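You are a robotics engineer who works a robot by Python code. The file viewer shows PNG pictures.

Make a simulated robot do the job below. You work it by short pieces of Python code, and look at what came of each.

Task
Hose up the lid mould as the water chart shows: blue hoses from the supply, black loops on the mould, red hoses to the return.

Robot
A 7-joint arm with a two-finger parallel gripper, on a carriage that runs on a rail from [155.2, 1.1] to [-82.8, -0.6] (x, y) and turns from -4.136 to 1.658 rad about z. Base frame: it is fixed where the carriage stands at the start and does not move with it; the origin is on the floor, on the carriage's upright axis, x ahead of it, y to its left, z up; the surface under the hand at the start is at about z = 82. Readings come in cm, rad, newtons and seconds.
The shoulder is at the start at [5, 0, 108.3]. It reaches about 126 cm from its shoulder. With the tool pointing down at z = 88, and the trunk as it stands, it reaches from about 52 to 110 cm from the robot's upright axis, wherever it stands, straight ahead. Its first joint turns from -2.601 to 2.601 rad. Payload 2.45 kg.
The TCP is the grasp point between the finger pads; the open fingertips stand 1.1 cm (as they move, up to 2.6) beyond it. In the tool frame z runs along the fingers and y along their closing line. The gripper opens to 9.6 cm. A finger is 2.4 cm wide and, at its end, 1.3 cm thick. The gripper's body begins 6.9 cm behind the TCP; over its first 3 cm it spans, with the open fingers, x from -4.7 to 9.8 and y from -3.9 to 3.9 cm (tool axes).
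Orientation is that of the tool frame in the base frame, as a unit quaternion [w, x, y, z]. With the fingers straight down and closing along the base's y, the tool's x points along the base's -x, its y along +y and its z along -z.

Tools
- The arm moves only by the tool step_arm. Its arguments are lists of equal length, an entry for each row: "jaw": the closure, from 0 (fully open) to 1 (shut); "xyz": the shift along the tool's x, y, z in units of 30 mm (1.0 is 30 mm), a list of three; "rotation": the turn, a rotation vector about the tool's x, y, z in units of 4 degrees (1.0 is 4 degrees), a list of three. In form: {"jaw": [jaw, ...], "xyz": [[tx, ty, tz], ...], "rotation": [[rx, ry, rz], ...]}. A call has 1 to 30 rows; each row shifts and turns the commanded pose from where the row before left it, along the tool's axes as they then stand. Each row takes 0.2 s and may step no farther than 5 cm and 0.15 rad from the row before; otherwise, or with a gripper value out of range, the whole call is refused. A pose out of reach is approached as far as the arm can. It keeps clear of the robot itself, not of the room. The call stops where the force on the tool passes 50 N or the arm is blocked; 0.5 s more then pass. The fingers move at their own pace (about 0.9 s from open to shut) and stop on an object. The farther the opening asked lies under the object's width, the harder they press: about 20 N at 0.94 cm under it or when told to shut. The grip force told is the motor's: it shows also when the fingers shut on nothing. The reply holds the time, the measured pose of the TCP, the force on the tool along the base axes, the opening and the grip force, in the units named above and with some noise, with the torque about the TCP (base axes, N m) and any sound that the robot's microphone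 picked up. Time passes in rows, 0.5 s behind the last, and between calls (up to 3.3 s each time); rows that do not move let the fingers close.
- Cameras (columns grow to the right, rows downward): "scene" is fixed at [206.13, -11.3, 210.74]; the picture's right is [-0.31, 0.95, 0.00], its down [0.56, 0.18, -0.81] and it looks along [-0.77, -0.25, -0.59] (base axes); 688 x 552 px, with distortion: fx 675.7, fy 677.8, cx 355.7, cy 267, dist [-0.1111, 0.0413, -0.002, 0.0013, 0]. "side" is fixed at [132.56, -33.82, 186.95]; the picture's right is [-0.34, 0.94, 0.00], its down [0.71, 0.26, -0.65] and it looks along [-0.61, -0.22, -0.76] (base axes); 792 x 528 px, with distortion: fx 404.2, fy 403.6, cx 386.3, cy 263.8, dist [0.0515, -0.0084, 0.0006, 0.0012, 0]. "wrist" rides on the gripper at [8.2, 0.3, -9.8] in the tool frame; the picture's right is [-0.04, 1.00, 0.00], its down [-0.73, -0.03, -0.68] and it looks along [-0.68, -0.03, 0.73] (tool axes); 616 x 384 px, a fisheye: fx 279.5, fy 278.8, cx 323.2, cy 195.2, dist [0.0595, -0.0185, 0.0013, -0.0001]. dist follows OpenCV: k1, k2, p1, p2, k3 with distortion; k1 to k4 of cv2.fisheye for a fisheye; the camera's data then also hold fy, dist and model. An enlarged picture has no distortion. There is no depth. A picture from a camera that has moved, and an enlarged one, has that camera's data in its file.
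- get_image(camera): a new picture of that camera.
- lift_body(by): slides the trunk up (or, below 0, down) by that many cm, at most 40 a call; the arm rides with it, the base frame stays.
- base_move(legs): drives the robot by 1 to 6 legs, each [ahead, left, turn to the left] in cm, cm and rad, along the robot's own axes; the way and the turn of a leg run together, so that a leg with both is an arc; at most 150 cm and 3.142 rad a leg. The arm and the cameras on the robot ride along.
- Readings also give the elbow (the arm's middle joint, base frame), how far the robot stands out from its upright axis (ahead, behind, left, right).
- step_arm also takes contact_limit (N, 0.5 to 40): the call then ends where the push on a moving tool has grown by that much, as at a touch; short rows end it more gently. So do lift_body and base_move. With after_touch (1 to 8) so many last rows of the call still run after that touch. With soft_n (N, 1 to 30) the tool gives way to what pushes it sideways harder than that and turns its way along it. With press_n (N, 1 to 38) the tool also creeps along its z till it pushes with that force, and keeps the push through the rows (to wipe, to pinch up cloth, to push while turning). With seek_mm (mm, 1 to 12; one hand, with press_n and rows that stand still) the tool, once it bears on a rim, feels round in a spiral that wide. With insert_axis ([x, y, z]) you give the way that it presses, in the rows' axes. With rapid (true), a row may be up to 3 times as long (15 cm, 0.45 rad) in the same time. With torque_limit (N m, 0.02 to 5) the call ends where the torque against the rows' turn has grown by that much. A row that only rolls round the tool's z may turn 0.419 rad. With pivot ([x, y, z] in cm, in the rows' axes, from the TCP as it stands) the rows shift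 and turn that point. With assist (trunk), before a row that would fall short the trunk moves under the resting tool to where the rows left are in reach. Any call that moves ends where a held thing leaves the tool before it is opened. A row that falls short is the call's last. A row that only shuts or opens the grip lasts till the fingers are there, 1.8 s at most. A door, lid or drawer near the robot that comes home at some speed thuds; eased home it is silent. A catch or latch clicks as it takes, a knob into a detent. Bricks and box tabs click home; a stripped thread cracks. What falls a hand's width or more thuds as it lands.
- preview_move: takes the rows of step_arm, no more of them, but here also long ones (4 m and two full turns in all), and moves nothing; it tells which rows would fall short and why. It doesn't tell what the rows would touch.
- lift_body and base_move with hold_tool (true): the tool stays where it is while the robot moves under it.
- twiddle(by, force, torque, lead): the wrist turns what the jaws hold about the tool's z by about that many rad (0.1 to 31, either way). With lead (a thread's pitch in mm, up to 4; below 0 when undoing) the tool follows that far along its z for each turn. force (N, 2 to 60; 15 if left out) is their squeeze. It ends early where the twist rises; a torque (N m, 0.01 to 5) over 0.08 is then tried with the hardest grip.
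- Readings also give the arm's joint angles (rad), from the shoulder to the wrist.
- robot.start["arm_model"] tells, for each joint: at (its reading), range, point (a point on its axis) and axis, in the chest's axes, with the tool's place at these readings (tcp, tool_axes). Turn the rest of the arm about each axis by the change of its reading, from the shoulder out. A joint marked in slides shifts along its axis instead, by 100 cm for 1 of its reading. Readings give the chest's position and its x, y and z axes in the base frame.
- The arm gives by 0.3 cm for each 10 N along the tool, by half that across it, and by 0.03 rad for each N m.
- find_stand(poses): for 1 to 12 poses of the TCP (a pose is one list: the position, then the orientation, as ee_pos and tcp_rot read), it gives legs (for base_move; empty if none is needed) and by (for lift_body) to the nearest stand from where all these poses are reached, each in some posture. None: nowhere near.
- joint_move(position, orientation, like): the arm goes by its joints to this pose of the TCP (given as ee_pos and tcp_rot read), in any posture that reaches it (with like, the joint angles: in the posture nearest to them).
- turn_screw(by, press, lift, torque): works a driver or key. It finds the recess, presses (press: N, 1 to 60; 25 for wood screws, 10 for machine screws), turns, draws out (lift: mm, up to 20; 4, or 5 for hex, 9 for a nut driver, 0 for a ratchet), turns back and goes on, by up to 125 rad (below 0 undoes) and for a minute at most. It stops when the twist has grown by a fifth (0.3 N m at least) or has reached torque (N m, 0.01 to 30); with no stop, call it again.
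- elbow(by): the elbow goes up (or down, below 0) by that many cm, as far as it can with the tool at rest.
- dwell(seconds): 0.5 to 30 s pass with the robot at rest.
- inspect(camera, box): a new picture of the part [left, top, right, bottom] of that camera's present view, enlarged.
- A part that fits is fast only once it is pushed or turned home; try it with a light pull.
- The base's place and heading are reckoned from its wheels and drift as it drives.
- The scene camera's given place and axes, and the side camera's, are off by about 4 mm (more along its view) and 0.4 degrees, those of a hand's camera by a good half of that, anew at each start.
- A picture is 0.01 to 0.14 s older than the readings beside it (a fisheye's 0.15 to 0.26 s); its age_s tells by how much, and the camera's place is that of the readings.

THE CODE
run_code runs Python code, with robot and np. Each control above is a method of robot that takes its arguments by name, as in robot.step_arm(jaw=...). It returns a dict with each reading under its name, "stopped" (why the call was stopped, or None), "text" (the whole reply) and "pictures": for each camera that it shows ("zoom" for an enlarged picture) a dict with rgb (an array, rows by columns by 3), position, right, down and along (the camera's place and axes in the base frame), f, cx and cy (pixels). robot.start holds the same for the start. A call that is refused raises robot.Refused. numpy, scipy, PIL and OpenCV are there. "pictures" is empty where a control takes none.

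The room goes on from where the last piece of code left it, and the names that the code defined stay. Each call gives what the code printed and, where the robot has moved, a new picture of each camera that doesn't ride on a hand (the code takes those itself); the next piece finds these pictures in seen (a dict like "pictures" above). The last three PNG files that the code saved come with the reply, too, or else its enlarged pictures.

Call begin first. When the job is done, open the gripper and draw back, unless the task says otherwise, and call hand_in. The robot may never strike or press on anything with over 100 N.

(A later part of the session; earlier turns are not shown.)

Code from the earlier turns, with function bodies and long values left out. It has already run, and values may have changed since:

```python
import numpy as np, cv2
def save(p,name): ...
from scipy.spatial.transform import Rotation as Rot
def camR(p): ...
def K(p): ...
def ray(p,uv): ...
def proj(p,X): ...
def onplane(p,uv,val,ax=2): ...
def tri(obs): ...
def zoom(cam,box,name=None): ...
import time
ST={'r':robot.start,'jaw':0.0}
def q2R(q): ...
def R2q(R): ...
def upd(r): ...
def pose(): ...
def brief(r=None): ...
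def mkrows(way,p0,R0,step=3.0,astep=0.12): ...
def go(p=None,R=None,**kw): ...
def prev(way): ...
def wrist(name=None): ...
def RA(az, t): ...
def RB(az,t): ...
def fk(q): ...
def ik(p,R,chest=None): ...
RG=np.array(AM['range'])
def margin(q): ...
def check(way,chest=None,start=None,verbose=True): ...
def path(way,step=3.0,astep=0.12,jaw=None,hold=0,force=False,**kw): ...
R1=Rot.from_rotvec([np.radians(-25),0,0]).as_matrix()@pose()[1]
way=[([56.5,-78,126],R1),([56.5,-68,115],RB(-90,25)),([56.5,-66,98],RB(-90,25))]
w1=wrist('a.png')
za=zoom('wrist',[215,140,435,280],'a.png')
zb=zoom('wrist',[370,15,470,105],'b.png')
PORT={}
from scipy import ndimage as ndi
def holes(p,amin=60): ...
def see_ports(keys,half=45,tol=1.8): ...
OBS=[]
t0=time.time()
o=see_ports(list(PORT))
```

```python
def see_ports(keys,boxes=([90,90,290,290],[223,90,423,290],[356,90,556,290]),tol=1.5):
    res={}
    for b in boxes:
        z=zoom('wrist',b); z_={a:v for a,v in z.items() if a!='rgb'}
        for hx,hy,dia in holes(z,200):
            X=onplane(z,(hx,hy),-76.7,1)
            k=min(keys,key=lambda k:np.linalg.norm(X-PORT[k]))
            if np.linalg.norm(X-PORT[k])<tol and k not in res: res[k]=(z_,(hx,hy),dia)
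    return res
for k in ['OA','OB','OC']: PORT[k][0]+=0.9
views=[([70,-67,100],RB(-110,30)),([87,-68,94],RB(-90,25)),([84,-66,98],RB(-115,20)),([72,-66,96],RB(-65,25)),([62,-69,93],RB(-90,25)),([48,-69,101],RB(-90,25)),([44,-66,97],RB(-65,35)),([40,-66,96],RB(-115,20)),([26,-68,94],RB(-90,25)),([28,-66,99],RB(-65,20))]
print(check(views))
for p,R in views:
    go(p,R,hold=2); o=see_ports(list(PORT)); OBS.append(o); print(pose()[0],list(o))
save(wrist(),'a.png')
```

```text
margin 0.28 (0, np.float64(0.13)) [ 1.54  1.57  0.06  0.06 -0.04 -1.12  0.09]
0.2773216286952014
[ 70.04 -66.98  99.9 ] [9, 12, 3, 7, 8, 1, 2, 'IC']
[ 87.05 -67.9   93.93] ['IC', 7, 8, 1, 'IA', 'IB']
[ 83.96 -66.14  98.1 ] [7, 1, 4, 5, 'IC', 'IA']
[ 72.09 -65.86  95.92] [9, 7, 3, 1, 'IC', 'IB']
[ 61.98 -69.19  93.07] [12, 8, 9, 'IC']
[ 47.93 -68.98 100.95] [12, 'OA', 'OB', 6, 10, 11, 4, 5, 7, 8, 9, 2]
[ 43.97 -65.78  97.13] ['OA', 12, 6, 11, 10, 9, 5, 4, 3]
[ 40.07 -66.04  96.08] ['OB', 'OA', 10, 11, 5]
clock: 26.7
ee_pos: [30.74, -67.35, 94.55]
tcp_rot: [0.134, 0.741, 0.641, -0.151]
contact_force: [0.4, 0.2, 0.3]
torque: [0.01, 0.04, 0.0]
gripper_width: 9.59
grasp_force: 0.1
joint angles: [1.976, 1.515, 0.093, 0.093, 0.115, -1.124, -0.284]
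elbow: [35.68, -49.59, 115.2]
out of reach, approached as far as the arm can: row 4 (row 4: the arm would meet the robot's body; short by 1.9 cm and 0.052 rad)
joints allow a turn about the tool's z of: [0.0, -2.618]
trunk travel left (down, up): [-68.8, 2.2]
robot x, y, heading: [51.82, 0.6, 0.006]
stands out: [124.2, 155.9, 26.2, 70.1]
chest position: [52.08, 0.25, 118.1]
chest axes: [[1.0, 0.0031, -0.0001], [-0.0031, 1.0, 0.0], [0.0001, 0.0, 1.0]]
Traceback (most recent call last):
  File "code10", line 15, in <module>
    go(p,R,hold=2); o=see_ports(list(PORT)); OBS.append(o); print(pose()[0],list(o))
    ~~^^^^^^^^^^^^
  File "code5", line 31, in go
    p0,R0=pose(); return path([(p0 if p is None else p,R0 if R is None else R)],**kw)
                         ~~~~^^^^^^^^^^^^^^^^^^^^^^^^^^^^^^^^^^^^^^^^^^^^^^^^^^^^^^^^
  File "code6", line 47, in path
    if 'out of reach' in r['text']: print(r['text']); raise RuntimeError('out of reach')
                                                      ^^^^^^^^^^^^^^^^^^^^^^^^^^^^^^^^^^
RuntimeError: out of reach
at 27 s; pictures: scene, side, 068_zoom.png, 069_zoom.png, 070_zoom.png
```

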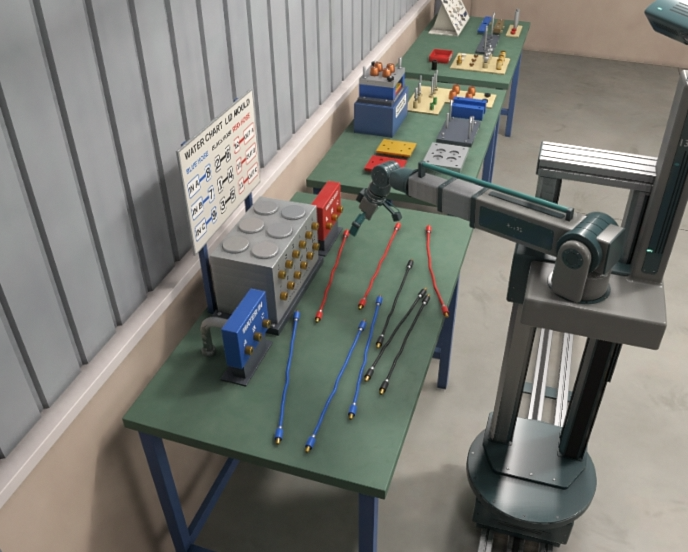

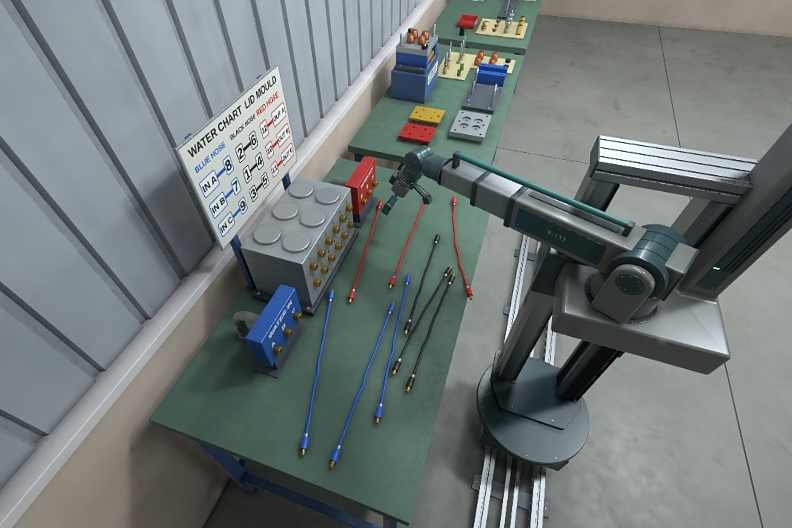

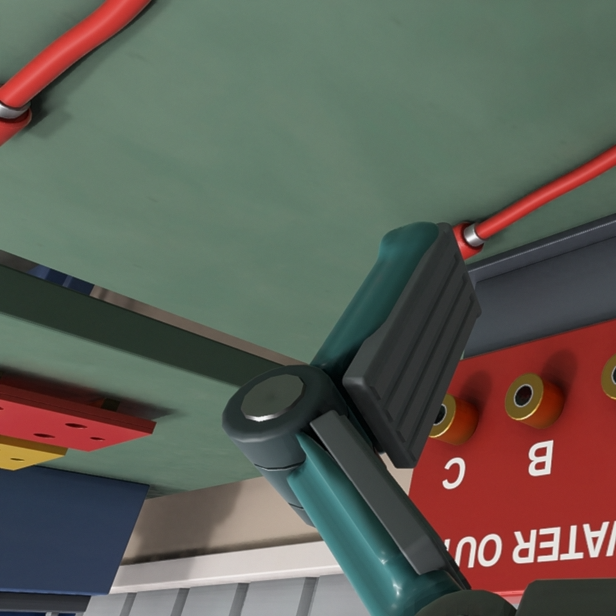

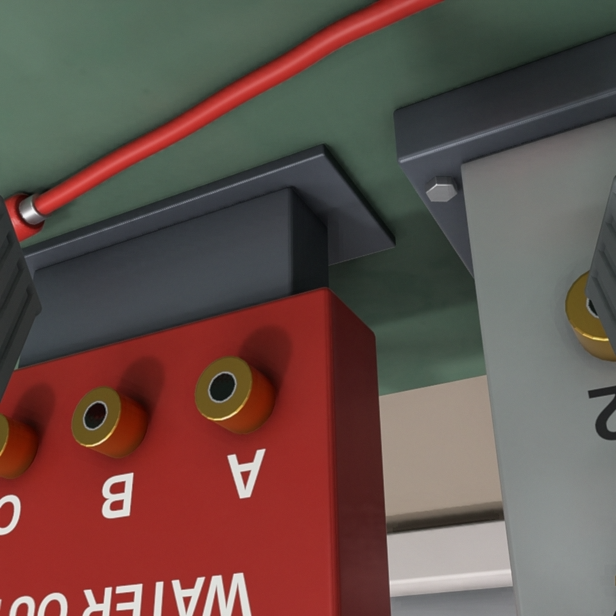

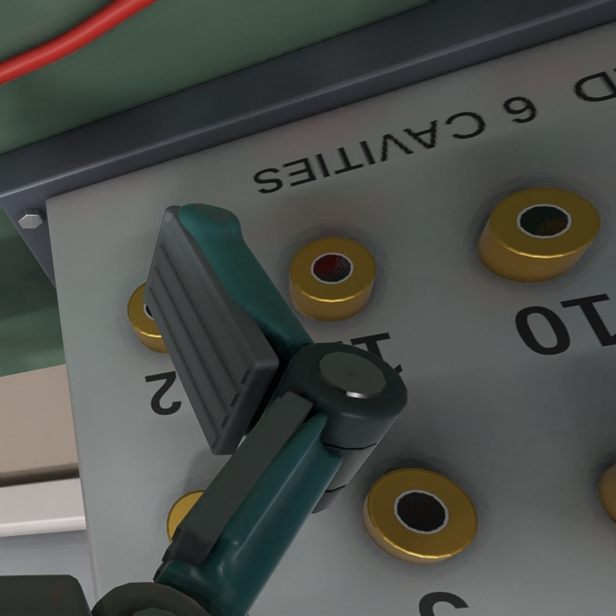

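```python
RG[0]=[-1.9,1.93]
o=see_ports(list(PORT)); OBS.append(o); print(list(o))
from scipy.optimize import least_squares
keys=[k for k in PORT if sum(k in o for o in OBS)>=2]; print(keys)
def fixcam(z,he):
    Rc=camR(z); R2=Rot.from_rotvec(he[3:6]).as_matrix()@Rc
    z=dict(z); z['position']=np.array(z['position'])+Rc.T@he[:3]; z['right'],z['down'],z['along']=R2; return z
def resid(x,w=True):
    he=x[:6]; P=x[6:6+3*len(keys)].reshape(-1,3); V=x[6+3*len(keys):].reshape(-1,6); out=[]
    for j,o in enumerate(OBS):
        for k,(z,uv,d) in o.items():
            if k not in keys: continue
            z2=fixcam(z,he+V[j]); c=camR(z2)@(P[keys.index(k)]-z2['position'])
            out+=list((c[:2]-c[2]*np.array([(uv[0]-z['cx'])/z['f'],(uv[1]-z['cy'])/z['f']]))/0.02)
    out+=list(he[:3]/0.25)+list(he[3:]/0.004)+list((V/np.array([.04,.04,.04,.001,.001,.001])).ravel())
    return np.array(out)
x0=np.r_[np.zeros(6),np.array([PORT[k] for k in keys]).ravel(),np.zeros(6*len(OBS))]
sol=least_squares(resid,x0,loss='soft_l1',x_scale='jac'); x=sol.x
np.set_printoptions(precision=3)
HE=x[:6]; print('HE',HE,np.degrees(HE[3:])); cov=np.linalg.inv(sol.jac.T@sol.jac); print('sd',np.sqrt(np.diag(cov))[:9])
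for k,P in zip(keys,x[6:6+3*len(keys)].reshape(-1,3)): print(k,P)
print(x[6+3*len(keys):].reshape(-1,6)); rr=resid(x); print(np.sqrt(np.mean(rr**2)),np.abs(rr).max())
```

```text
['OA', 'OB', 11, 12, 6]
[1, 7, 2, 8, 3, 9, 4, 10, 5, 11, 6, 12, 'IA', 'IB', 'IC', 'OA', 'OB']
HE [ 0.047 -0.01   0.203  0.002 -0.002  0.001] [ 0.099 -0.142  0.039]
sd [0.071 0.198 0.106 0.002 0.002 0.001 0.086 0.079 0.216]
1 [ 69.874 -77.099  99.362]
7 [ 69.875 -77.094  91.844]
2 [ 64.668 -77.128  99.368]
8 [ 64.669 -77.133  91.837]
3 [ 59.448 -77.155  99.371]
9 [ 59.447 -77.162  91.843]
4 [ 54.218 -77.197  99.373]
10 [ 54.216 -77.207  91.839]
5 [ 49.004 -77.225  99.375]
11 [ 48.998 -77.227  91.844]
6 [ 43.773 -77.241  99.371]
12 [ 43.762 -77.225  91.855]
IA [ 93.429 -76.927  91.842]
IB [ 87.905 -76.901  91.865]
IC [ 82.397 -76.991  91.851]
OA [ 31.257 -77.298  91.874]
OB [ 25.778 -77.308  91.897]
[[-0.005  0.133  0.017  0.001  0.001 -0.   ]
 [-0.012  0.036 -0.043  0.    -0.     0.001]
 [-0.007 -0.015 -0.019 -0.     0.    -0.   ]
 [ 0.087  0.032  0.017  0.001 -0.003  0.002]
 [-0.045 -0.059 -0.013 -0.     0.002 -0.001]
 [ 0.009 -0.051  0.021 -0.    -0.002  0.001]
 [ 0.12  -0.157 -0.052 -0.001 -0.001 -0.001]
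 [ 0.011  0.046  0.044  0.     0.     0.001]
 [-0.033 -0.04   0.025 -0.001 -0.     0.   ]
 [-0.014  0.034 -0.007  0.     0.    -0.004]]
0.7552470226265692 3.9366759307840176
at 27 s; pictures: 073_zoom.png, 074_zoom.png, 075_zoom.png
```

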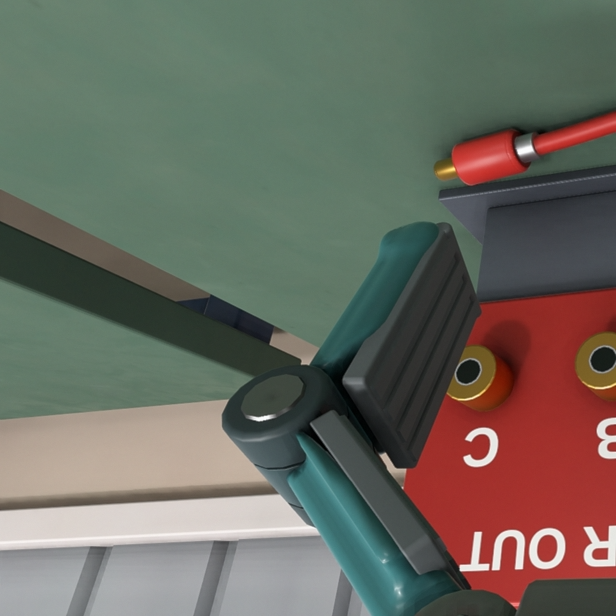

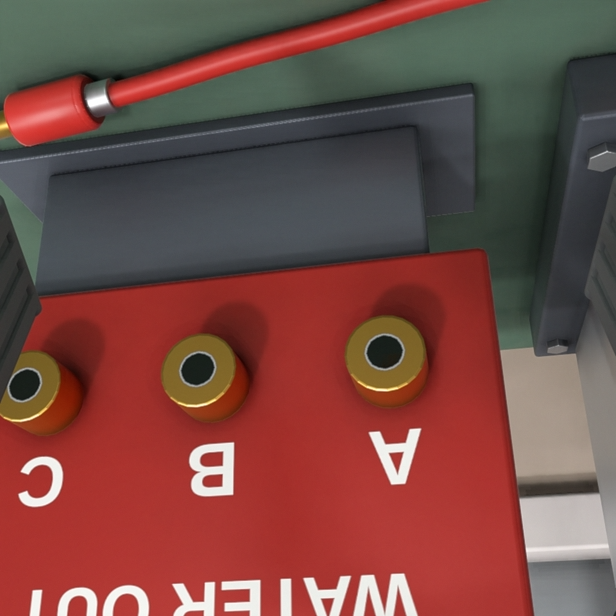

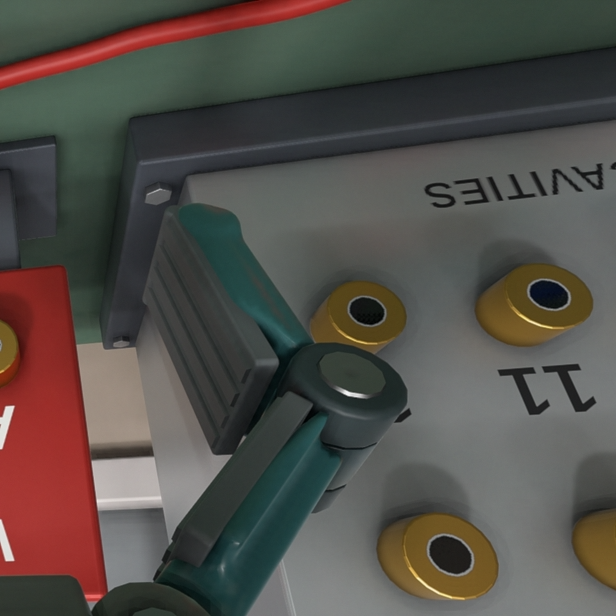

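```python
xc=56.83
def setports(xc=56.83,yc=-77.1,sl=0.0057,dz=0.):
    for i in range(6):
        PORT[i+1]=np.array([xc+13-5.2*i,0,99.35+dz]); PORT[i+7]=np.array([xc+13-5.2*i,0,91.85+dz])
    for k,dx in zip(['IA','IB','IC','OA','OB','OC'],[36.5,31,25.5,-25.5,-31,-36.5]): PORT[k]=np.array([xc+dx,0,91.85+dz])
    for k in PORT: PORT[k][1]=yc+sl*(PORT[k][0]-xc)
    ST['pm']=[xc,yc,sl,dz]; ST['az']=-90+np.degrees(sl)
setports()
zbf=fixcam(zb,HE)
for name,pts in [('red',[(128,236),(176,231),(352,200),(440,183)]),('blue',[(396,460),(355,469),(211,505),(143,521)])]:
    P=onplane(zbf,pts,82.9); print(name,P,np.linalg.norm(np.diff(P,axis=0),axis=1))
def width(z,a,b,X): 
    da,db=ray(z,a),ray(z,b); return np.arccos(da@db)*np.linalg.norm(X-z['position'])
print(width(zbf,(256,153),(274,274),onplane(zbf,(265,214),82.9)),width(zbf,(394,160),(402,219),onplane(zbf,(398,189),82.9)),width(zbf,(60,222),(66,276),onplane(zbf,(63,250),82.5)))
go([58,-64,100],RB(-90,15),hold=3); brief()
go([60,-66,92],RB(0,20),hold=3); brief()
w=wrist('a.png')
```

```text
red [[ 62.637 -69.519  82.9  ]
 [ 63.43  -69.47   82.9  ]
 [ 66.215 -69.072  82.9  ]
 [ 67.553 -68.855  82.9  ]] [0.795 2.813 1.356]
blue [[ 69.181 -74.597  82.9  ]
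 [ 68.425 -74.791  82.9  ]
 [ 65.708 -75.618  82.9  ]
 [ 64.357 -75.998  82.9  ]] [0.781 2.84  1.404]
1.802853532584086 0.8672189073333527 0.8227041596304409
margin -0.02 (0, np.float64(0.07)) [ 1.952  1.52   0.088  0.088  0.107 -1.137 -0.27 ]
Traceback (most recent call last):
  File "code12", line 16, in <module>
    go([58,-64,100],RB(-90,15),hold=3); brief()
    ~~^^^^^^^^^^^^^^^^^^^^^^^^^^^^^^^^
  File "code5", line 31, in go
    p0,R0=pose(); return path([(p0 if p is None else p,R0 if R is None else R)],**kw)
                         ~~~~^^^^^^^^^^^^^^^^^^^^^^^^^^^^^^^^^^^^^^^^^^^^^^^^^^^^^^^^
  File "code6", line 41, in path
    if not force and check(way,verbose=False)<0: check(way); raise RuntimeError('path out of range')
                                                             ^^^^^^^^^^^^^^^^^^^^^^^^^^^^^^^^^^^^^^^
RuntimeError: path out of range
at 27 s; pictures: none, as the robot has not moved
```

```python
go([45,-65,98],RB(-90,20),force=True)
TILT=20; TZ=82.0
def tcp_for(S,az,t=None,off=None):
    t=TILT if t is None else t; R=RB(az,t); return np.array(S,float)-R@(PO if off is None else off),R
# sleeve centre in the tool frame when held
tt=np.radians(TILT); PO=np.array([0,0,2.6])+RB(0,TILT).T@np.array([0.1,0,0.32]); print(PO)
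p,R=tcp_for([64.8,-69.3,82.9+6],9)
path([([58,-62,98],RB(-40,20)),(p+[0,3,3],R),(p,R)],jaw=0.58,hold=4); brief()
w=wrist('a.png'); zc=zoom('side',[310,230,400,320],'b.png')
```

```text
[-0.203  0.     2.334]
t 32.7 pos [63.79, -69.41, 91.03] F [-0.7, -0.5, -0.4] T [0.01, -0.03, 0.04] w 4.08 g 0.1 q [1.581, 1.478, 0.126, 0.126, 0.344, -1.539, -1.765] stop None {}
at 33 s; pictures: scene, side, a.png, b.png
```

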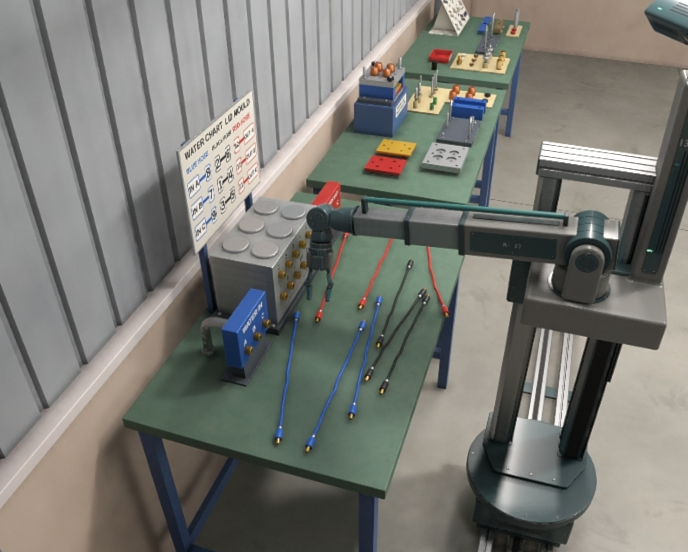

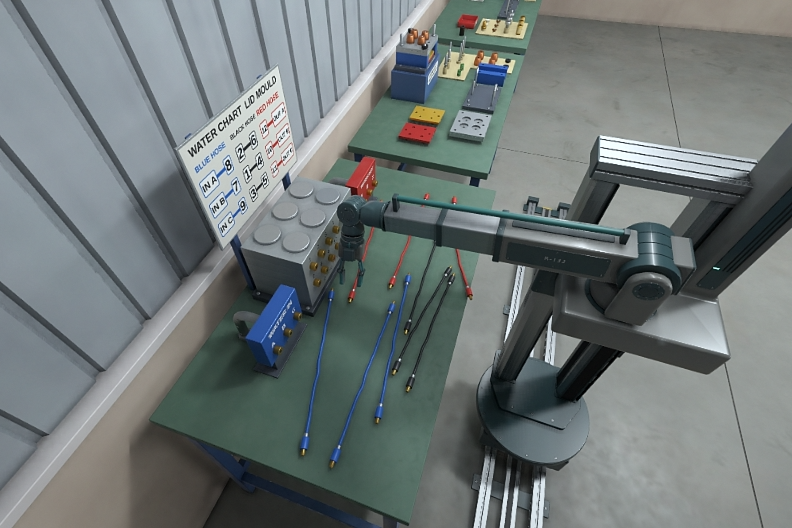

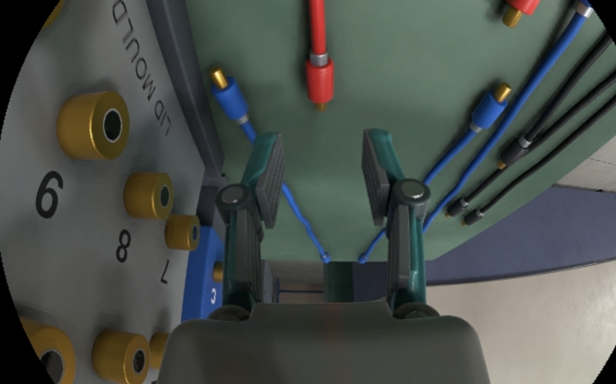

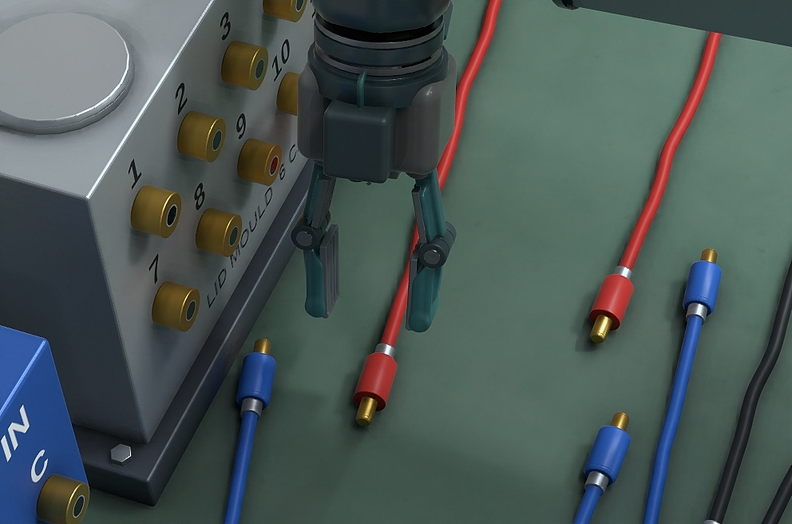

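```python
from scipy.optimize import minimize
def dirv(az,el=0): a,e=np.radians([az,el]); return np.array([np.cos(a)*np.cos(e),np.sin(a)*np.cos(e),np.sin(e)])
TH=np.linspace(0,2*np.pi,40,endpoint=False)
def ring(C,d,r):
    u=np.cross(d,[0,0,1.]); u=u/np.linalg.norm(u) if np.linalg.norm(u)>1e-3 else np.array([1.,0,0]); v=np.cross(d,u); return C+r*(np.outer(np.cos(TH),u)+np.outer(np.sin(TH),v))
PARTS={'sleeve':[(-1.4,0.72),(-1.25,0.9),(1.4,0.9)],'nip':[(1.4,0.41),(2.7,0.41),(2.8,0.33)],'fer':[(-2.2,0.53),(-1.4,0.53)]}
def hull(z,S,d,part):
    P=np.vstack([ring(S+d*s,d,r) for s,r in PARTS[part]]); c=(P-z['position'])@camR(z).T
    uv=np.c_[c[:,0]/c[:,2]*z['f']+z['cx'],c[:,1]/c[:,2]*z['f']+z['cy']].astype(np.float32); return cv2.convexHull(uv).reshape(-1,2)
def rast(h,shape):
    m=np.zeros(shape,np.uint8); cv2.fillConvexPoly(m,np.round(h*16).astype(np.int32),255,cv2.LINE_8,4); return m>0
def masks(z,col):
    im=cv2.GaussianBlur(z['rgb'],(0,0),1).astype(float); R,G,B=im[...,0],im[...,1],im[...,2]
    gold=((G-B)>0.3*G)&((R-B)>0.35*R)&(G>0.55*R)&(R>0.97*G)&(R>30)
    if col=='r': m=(R>1.35*G)&(R>1.35*B)&~gold
    elif col=='b': m=(B>1.3*R)&(B>1.15*G)
    else: m=(np.maximum(np.maximum(R,G),B)<135)&(G-R<0.14*G)&(B>0.9*G)&~gold
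    return m,gold
def overlay(z,S,d,name,extra=()):
    im=np.ascontiguousarray(z['rgb'].copy())
    for part in PARTS: cv2.polylines(im,[np.round(hull(z,S,d,part)*16).astype(np.int32)],True,(255,255,0),1,cv2.LINE_AA,4)
    for X in extra:
        u=proj(z,X); cv2.drawMarker(im,(int(round(u[0])),int(round(u[1]))),(0,255,255),cv2.MARKER_CROSS,14,1)
    if name: save(im,name)
    return im
def fitplug(zs,col,S0,az0,el0=0,free=(0,1,3),scale=1.0):
    M=[masks(z,col) for z in zs]; x0=np.array([*S0,az0,el0],float); free=list(free); sc=np.array([.4,.4,.4,6,6])[free]*scale
    def cost(v):
        x=x0.copy(); x[free]+=v*sc; S,d=x[:3],dirv(x[3],x[4]); c=0
        for z,(m,g) in zip(zs,M):
            s=rast(hull(z,S,d,'sleeve'),m.shape); n=rast(hull(z,S,d,'nip'),m.shape); f=rast(hull(z,S,d,'fer'),m.shape)
            if (z['position']-S)@d>1.4: s&=~n; f&=~s
            else: n&=~s; s&=~f
            k=(np.linalg.norm(S-z['position'])/z['f'])**2
            c-=k*((2*(m&s).sum()-s.sum())+1.5*(2*(g&n).sum()-n.sum())-0.5*(m&f).sum()*(col!='k'))
        return c
    v=np.zeros(len(free))
    for s_ in(1,0.4):
        res=minimize(cost,v,method='Nelder-Mead',options=dict(initial_simplex=np.vstack([v,v+s_*np.eye(len(v))]),xatol=0.01,fatol=1e-3)); v=res.x
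    x=x0.copy(); x[free]+=v*sc; return x,res.fun
def wz(X,half=45,name=None):
    w=wrist(); u=proj(fixcam(w,HE),X); u=np.clip(u,[half,half],[615-half,383-half]); z=fixcam(zoom('wrist',[u[0]-half,u[1]-half,u[0]+half,u[1]+half],name),HE); z['tcp']=pose(); return z
z=wz([64.8,-69.3,82.9])
x,c=fitplug([z,zbf],'r',[64.8,-69.3,82.9],9,free=(0,1,2,3,4)); print(x,c)
overlay(z,x[:3],dirv(x[3],x[4]),'a.png'); overlay(zbf,x[:3],dirv(x[3],x[4]),'b.png')
print(fitplug([z],'r',[64.8,-69.3,82.9],9))
```

```text
[ 64.838 -69.411  82.644   8.397   0.09 ] -18.968472664098435
(array([ 64.59 , -69.438,  82.9  ,   8.376,   0.   ]), np.float64(-5.76850784226182))
at 33 s; pictures: a.png, b.png
```

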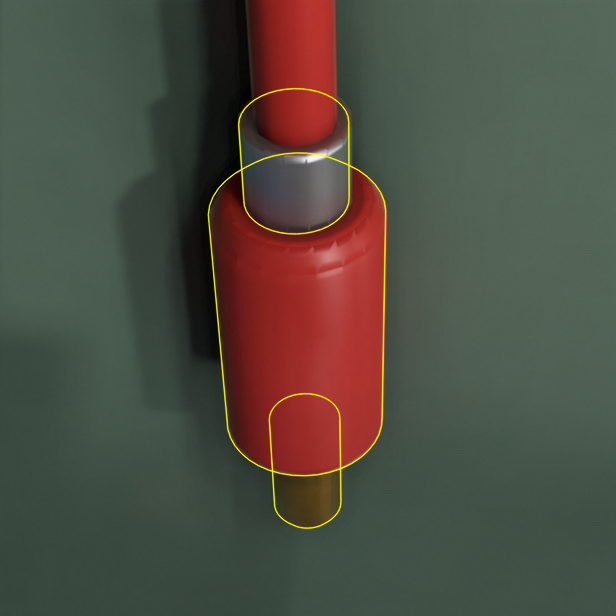

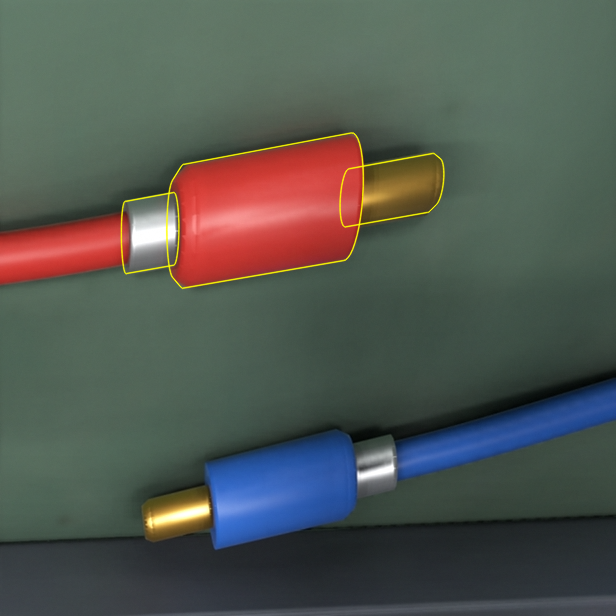

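```python
def settle(p,R,n=2,tol=0.06):
    for i in range(n):
        p0,R0=pose()
        if np.linalg.norm(p0-p)<tol and Rot.from_matrix(R0.T@R).magnitude()<0.004: break
        go(p,R,hold=1)
S=np.array([64.84,-69.41,82.65]); az=8.4
p,R=tcp_for(S,az)
go(p+[0,0,1.5],R,jaw=0.70,hold=2); settle(p+[0,0,1.5],R); brief(); print(p)
r=go(p+[0,0,-0.8],R,step=0.15,contact_limit=3); print(r['text'])
zc=zoom('side',[325,275,375,320],'b.png'); w=wrist('a.png')
```

```text
t 35.1 pos [64.01, -69.38, 86.26] F [0.5, -0.1, -1.0] T [-0.06, 0.02, 0.05] w 2.9 g 0.1 q [1.581, 1.41, 0.129, 0.129, 0.347, -1.473, -1.775] stop None {}
[ 63.861 -69.555  84.773]
STOPPED stopped in row 13: the force on the tool changed by as much as was asked; the commanded pose now lies on the row's line, as far along as the tool got
clock: 38.3
ee_pos: [63.73, -69.44, 84.93]
tcp_rot: [0.174, -0.07, 0.982, 0.012]
contact_force: [1.0, -0.8, 0.7]
torque: [-0.04, -0.01, 0.01]
gripper_width: 2.9
grasp_force: 0.2
joint angles: [1.583, 1.391, 0.131, 0.131, 0.347, -1.454, -1.773]
elbow: [56.43, -60.51, 107.12]
joints allow a turn about the tool's z of: [4.712, -1.222]
trunk travel left (down, up): [-68.6, 2.4]
robot x, y, heading: [51.82, 0.6, 0.006]
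stands out: [124.2, 155.9, 26.2, 75.0]
chest position: [52.07, 0.26, 118.1]
chest axes: [[1.0, 0.003, 0.0], [-0.003, 1.0, 0.0], [0.0, 0.0, 1.0]]
stopped in row 13: the force on the tool changed by as much as was asked; the commanded pose now lies on the row's line, as far along as the tool got
at 38 s; pictures: scene, side, b.png, a.png
```

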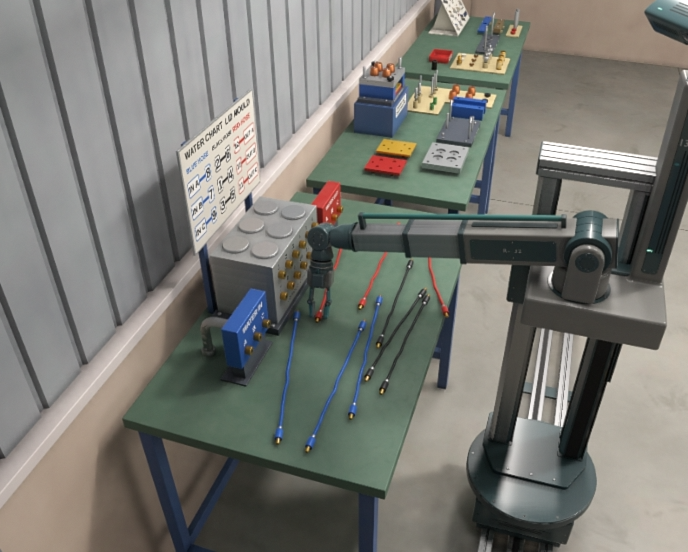

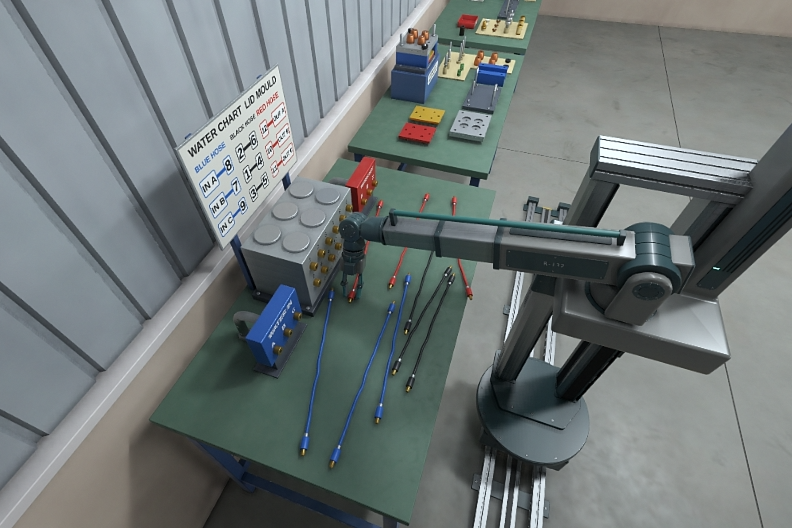

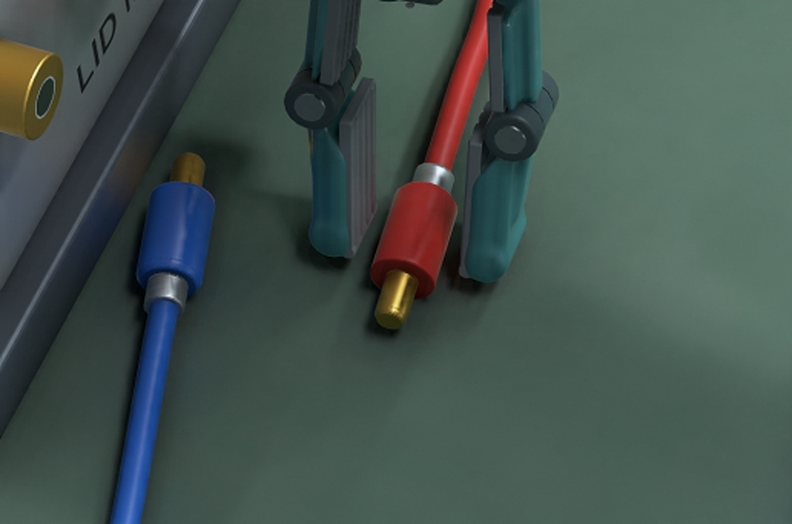

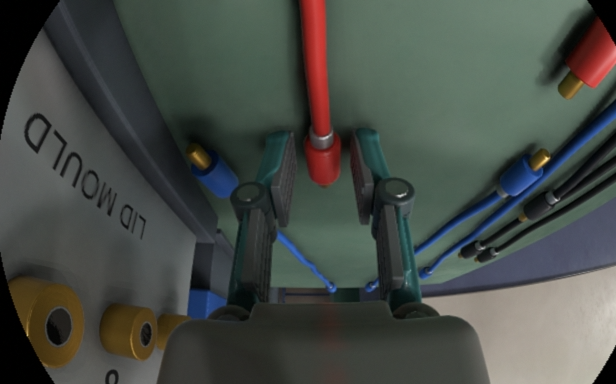

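```python
def rel(dv,n=1,jaw=None,hold=0,**kw):
    if jaw is not None: ST['jaw']=jaw
    R=pose()[1]; X=[(R.T@np.array(dv,float)/n/3).tolist()]*n+[[0,0,0]]*hold
    r=upd(robot.step_arm(jaw=[ST['jaw']]*len(X),xyz=X,rotation=[[0,0,0]]*len(X),**kw))
    if 'out of reach' in r['text']: print(r['text']); raise RuntimeError('out of reach')
    if r['stopped']: print('STOPPED',r['stopped'])
    return r
rel([0,-0.1,0.15],hold=1); brief()
r=rel([0,0,0],jaw=1.0,hold=3); print(r['text'])
def inhand(col,name=None,free=(0,1,2,3,4)):
    p,R=pose(); S=p+R@PO; d=R@RB(0,TILT).T@np.array([1.,0,0]); z=wz(S,half=48)
    x,c=fitplug([z],col,S,np.degrees(np.arctan2(d[1],d[0])),np.degrees(np.arcsin(d[2])),free=free,scale=0.5)
    overlay(z,x[:3],dirv(x[3],x[4]),name); St=R.T@(x[:3]-p); dt=R.T@dirv(x[3],x[4])
    print('in hand: S',St,'tilt %.1f yaw %.1f'%(np.degrees(np.arctan2(dt[2],-dt[0])),np.degrees(np.arcsin(dt[1]))),'cost %.2f'%c); return St,dt,z
St,dt,zh0=inhand('r','a.png')
rel([0,0,9],n=6,hold=4); brief()
St,dt,zh1=inhand('r','b.png')
zc=zoom('side',[300,180,440,320],'c.png')
```

```text
t 38.8 pos [63.68, -69.65, 84.96] F [0.7, 0.7, 0.0] T [0.01, -0.02, 0.02] w 2.9 g 0.1 q [1.583, 1.393, 0.131, 0.131, 0.347, -1.456, -1.773] stop None {}
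clock: 40.1
ee_pos: [63.64, -69.7, 85.05]
tcp_rot: [0.174, -0.07, 0.982, 0.012]
contact_force: [0.1, 0.8, 0.0]
mean force: [0.0, 0.1, 0.32]
torque: [-0.02, 0.02, 0.0]
gripper_width: 1.76
grasp_force: 19.8
joint angles: [1.583, 1.395, 0.131, 0.131, 0.347, -1.456, -1.773]
elbow: [56.49, -61.09, 107.38]
joints allow a turn about the tool's z of: [4.712, -1.222]
trunk travel left (down, up): [-68.6, 2.4]
robot x, y, heading: [51.82, 0.6, 0.006]
stands out: [124.2, 155.9, 26.2, 75.2]
chest position: [52.07, 0.26, 118.1]
chest axes: [[1.0, 0.0031, 0.0], [-0.0031, 1.0, 0.0], [0.0, 0.0, 1.0]]
in hand: S [-5.759 -0.235 10.198] tilt -16.4 yaw 7.2 cost -4.30
t 42.2 pos [63.62, -69.62, 94.07] F [0.0, 0.7, -0.1] T [-0.04, 0.0, 0.0] w 1.76 g 19.5 q [1.583, 1.518, 0.126, 0.126, 0.346, -1.574, -1.731] stop None {}
in hand: S [-5.413 -0.281  9.486] tilt -12.5 yaw 4.2 cost -4.35
at 42 s; pictures: scene, side, a.png, b.png, c.png
```

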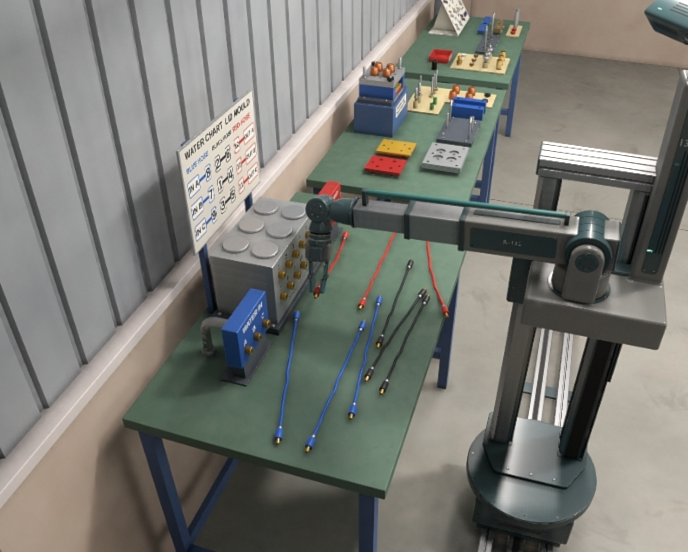

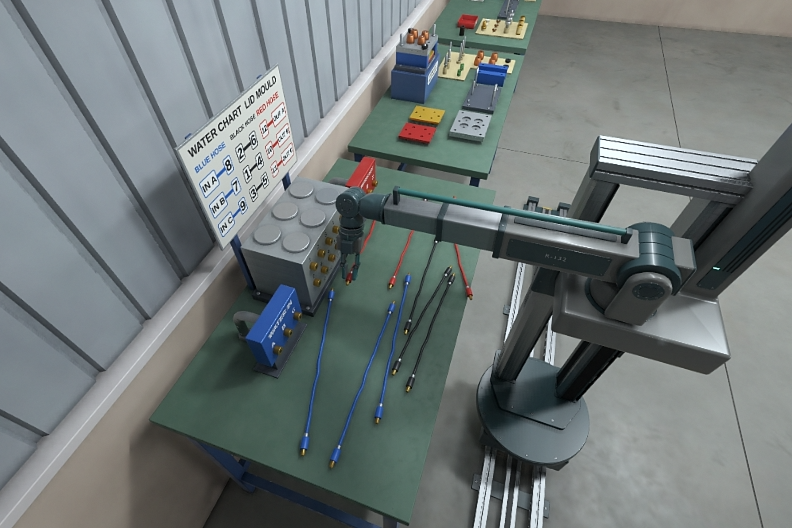

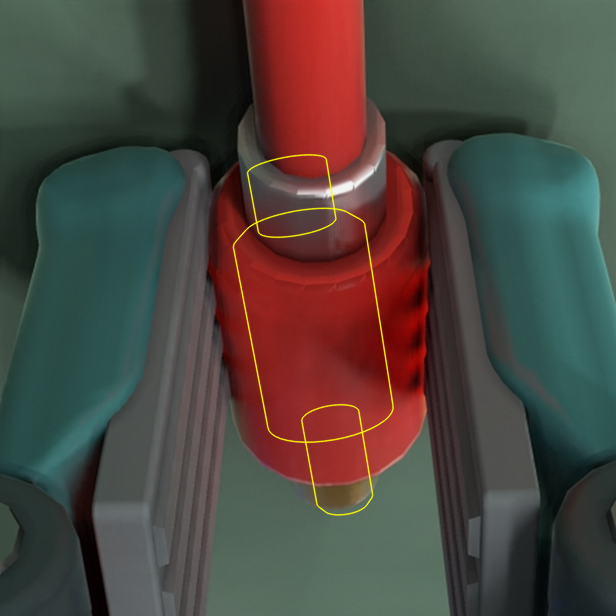

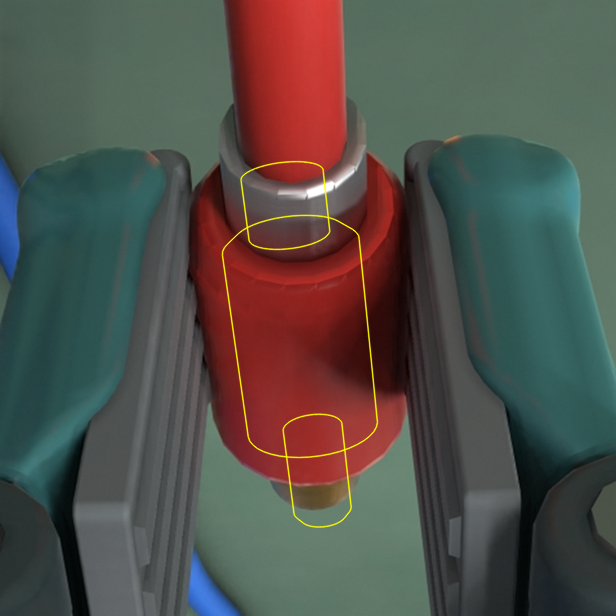

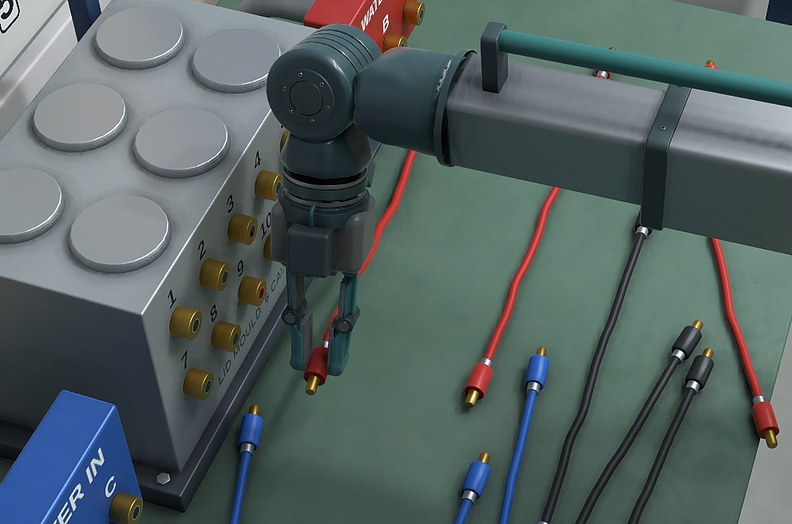

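```python
def fitplug(zs,col,S0,az0,el0=0,free=(0,1,3),scale=1.0):
    M=[masks(z,col) for z in zs]; x0=np.array([*S0,az0,el0],float); free=list(free); sc=np.array([.4,.4,.4,6,6])[free]*scale
    ks=[(np.linalg.norm(x0[:3]-z['position'])/z['f'])**2 for z in zs]
    def cost(v):
        x=x0.copy(); x[free]+=v*sc; S,d=x[:3],dirv(x[3],x[4]); c=0
        for z,(m,g),k in zip(zs,M,ks):
            s=rast(hull(z,S,d,'sleeve'),m.shape); n=rast(hull(z,S,d,'nip'),m.shape); f=rast(hull(z,S,d,'fer'),m.shape)
            if (z['position']-S)@d>1.4: s&=~n; f&=~s
            else: n&=~s; s&=~f
            c-=k*((2*(m&s).sum()-s.sum())+1.5*(2*(g&n).sum()-n.sum()))
        return c
    v=np.zeros(len(free))
    for s_ in(1,0.4):
        res=minimize(cost,v,method='Nelder-Mead',options=dict(initial_simplex=np.vstack([v,v+s_*np.eye(len(v))]),xatol=0.01,fatol=1e-3)); v=res.x
    x=x0.copy(); x[free]+=v*sc; return x,res.fun
print(fitplug([z,zbf],'r',[64.8,-69.3,82.9],9,free=(0,1,2,3,4)))
St,dt,zh1=inhand('r','a.png')
p1,R1=tcp_for([72,-58,94],0); p2,R2=tcp_for([66,-60,94],-45); 
path([(p1,R1)],step=2,hold=3); brief()
zc=zoom('side',[280,170,480,340],'b.png'); zd=zoom('scene',[260,190,440,360],'c.png')
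```

```text
(array([ 64.834, -69.407,  82.651,   8.302,  -0.078]), np.float64(-19.094247044394656))
in hand: S [-0.255 -0.05   2.642] tilt 15.0 yaw 0.6 cost -3.61
t 44.3 pos [71.19, -57.83, 96.16] F [-0.4, 0.6, 0.2] T [-0.01, 0.0, 0.03] w 1.76 g 20.1 q [1.461, 1.543, 0.063, 0.063, 0.351, -1.504, -1.475] stop None {}
at 45 s; pictures: scene, side, a.png, b.png, c.png
```

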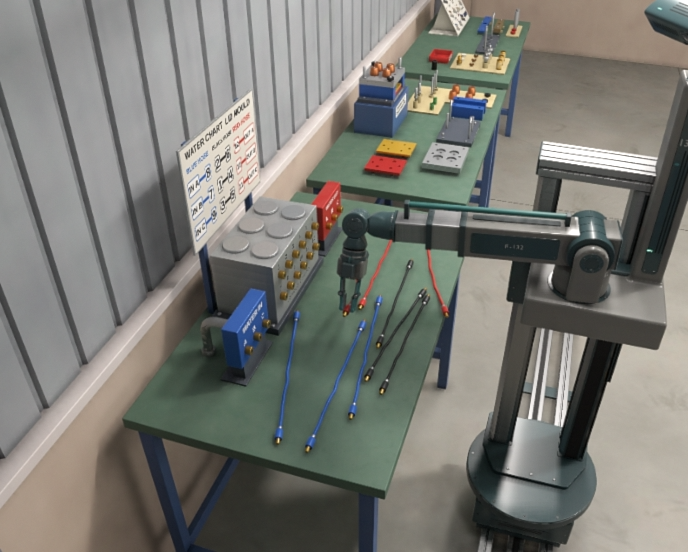

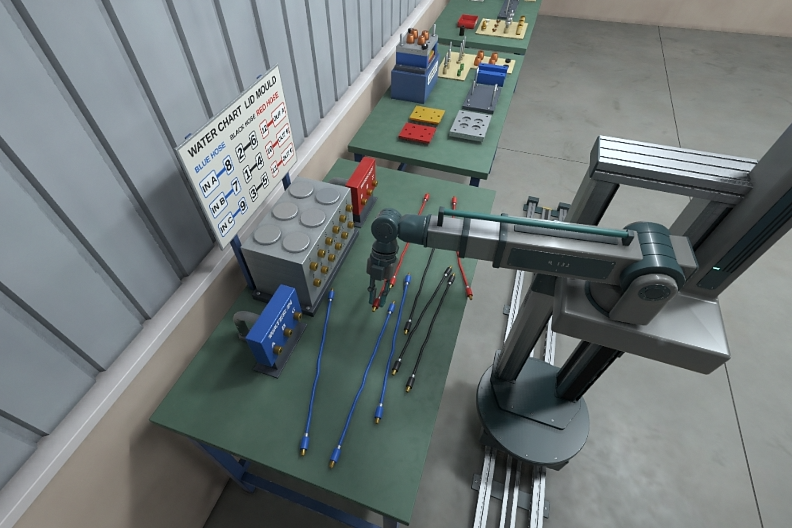

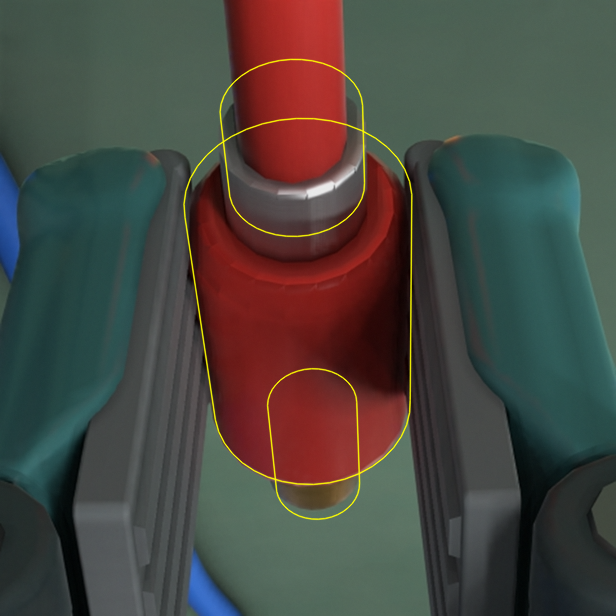

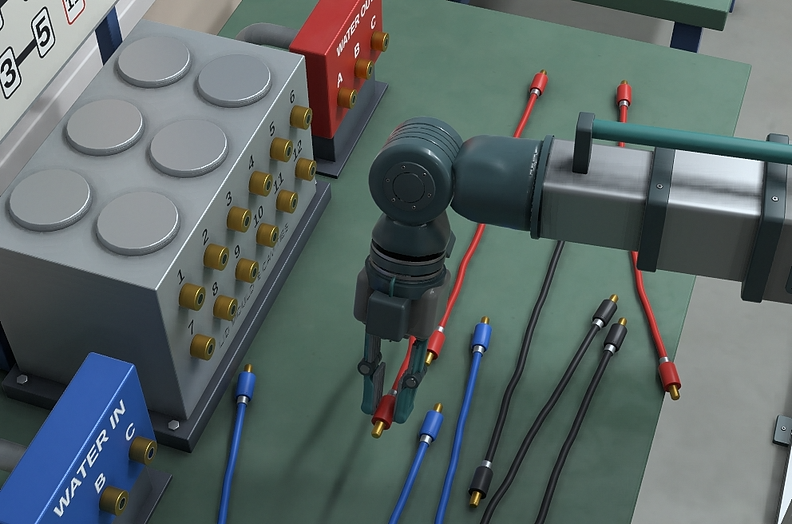

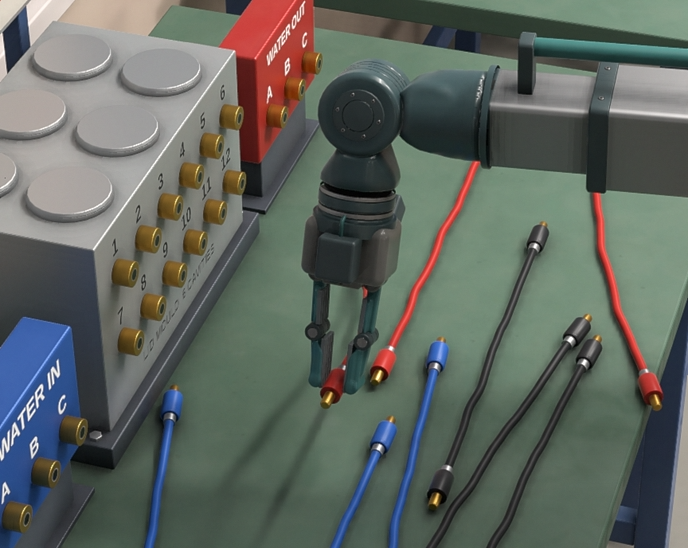

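```python
PARTS['hose']=[(-4.6,0.405),(-2.2,0.405)]
def steelmask(z,col):
    im=cv2.GaussianBlur(z['rgb'],(0,0),1).astype(float); R,G,B=im[...,0],im[...,1],im[...,2]
    green=(G>1.1*R)&(G>1.03*B); m,g=masks(z,col)
    return ~green&~m&~g
def fitplug(zs,col,S0,az0,el0=0,free=(0,1,3),scale=1.0,prior=None):
    M=[masks(z,col)+(steelmask(z,col),) for z in zs]; x0=np.array([*S0,az0,el0],float); free=list(free); sc=np.array([.4,.4,.4,6,6])[free]*scale
    ks=[(np.linalg.norm(x0[:3]-z['position'])/z['f'])**2 for z in zs]
    def cost(v):
        x=x0.copy(); x[free]+=v*sc; S,d=x[:3],dirv(x[3],x[4]); c=0
        for z,(m,g,st),k in zip(zs,M,ks):
            s,n,f,h=[rast(hull(z,S,d,q),m.shape) for q in('sleeve','nip','fer','hose')]
            if (z['position']-S)@d>0: h&=~(f|s); f&=~s; s&=~n
            else: n&=~s; s&=~(f|h); f&=~h
            sh=s|h; wf=0.0 if col=='k' else 1.0
            c-=k*((2*(m&sh).sum()-sh.sum())+1.5*(2*(g&n).sum()-n.sum())+(wf*(2*(st&f).sum()-f.sum()) if col!='k' else 0.5*f.sum()))
        return c+(0 if prior is None else prior*np.sum(v**2))
    v=np.zeros(len(free))
    for s_ in(1,0.5,0.25):
        res=minimize(cost,v,method='Nelder-Mead',options=dict(initial_simplex=np.vstack([v,v+s_*np.eye(len(v))]),xatol=0.01,fatol=1e-3)); v=res.x
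    x=x0.copy(); x[free]+=v*sc; return x,res.fun
St,dt,zh1=inhand('r','a.png')
p2,R2=tcp_for([64,-62,94],-50); p3,R3=tcp_for([56,-68,93],ST['az'])
path([(p2,R2),(p3,R3)],step=1.5,astep=0.08,hold=3); brief()
St,dt,zh2=inhand('r','b.png')
zc=zoom('side',[280,170,480,340],'c.png')
```

```text
in hand: S [-0.333 -0.122  2.849] tilt 19.7 yaw 0.4 cost -4.83
t 49.7 pos [55.92, -67.17, 95.15] F [-0.2, 0.2, -0.5] T [-0.01, 0.0, 0.04] w 1.76 g 19.6 q [1.592, 1.525, 0.072, 0.072, 0.009, -1.176, -0.028] stop None {}
in hand: S [-0.132  0.08   2.436] tilt 20.8 yaw 0.4 cost -4.80
at 50 s; pictures: scene, side, a.png, b.png, c.png
```

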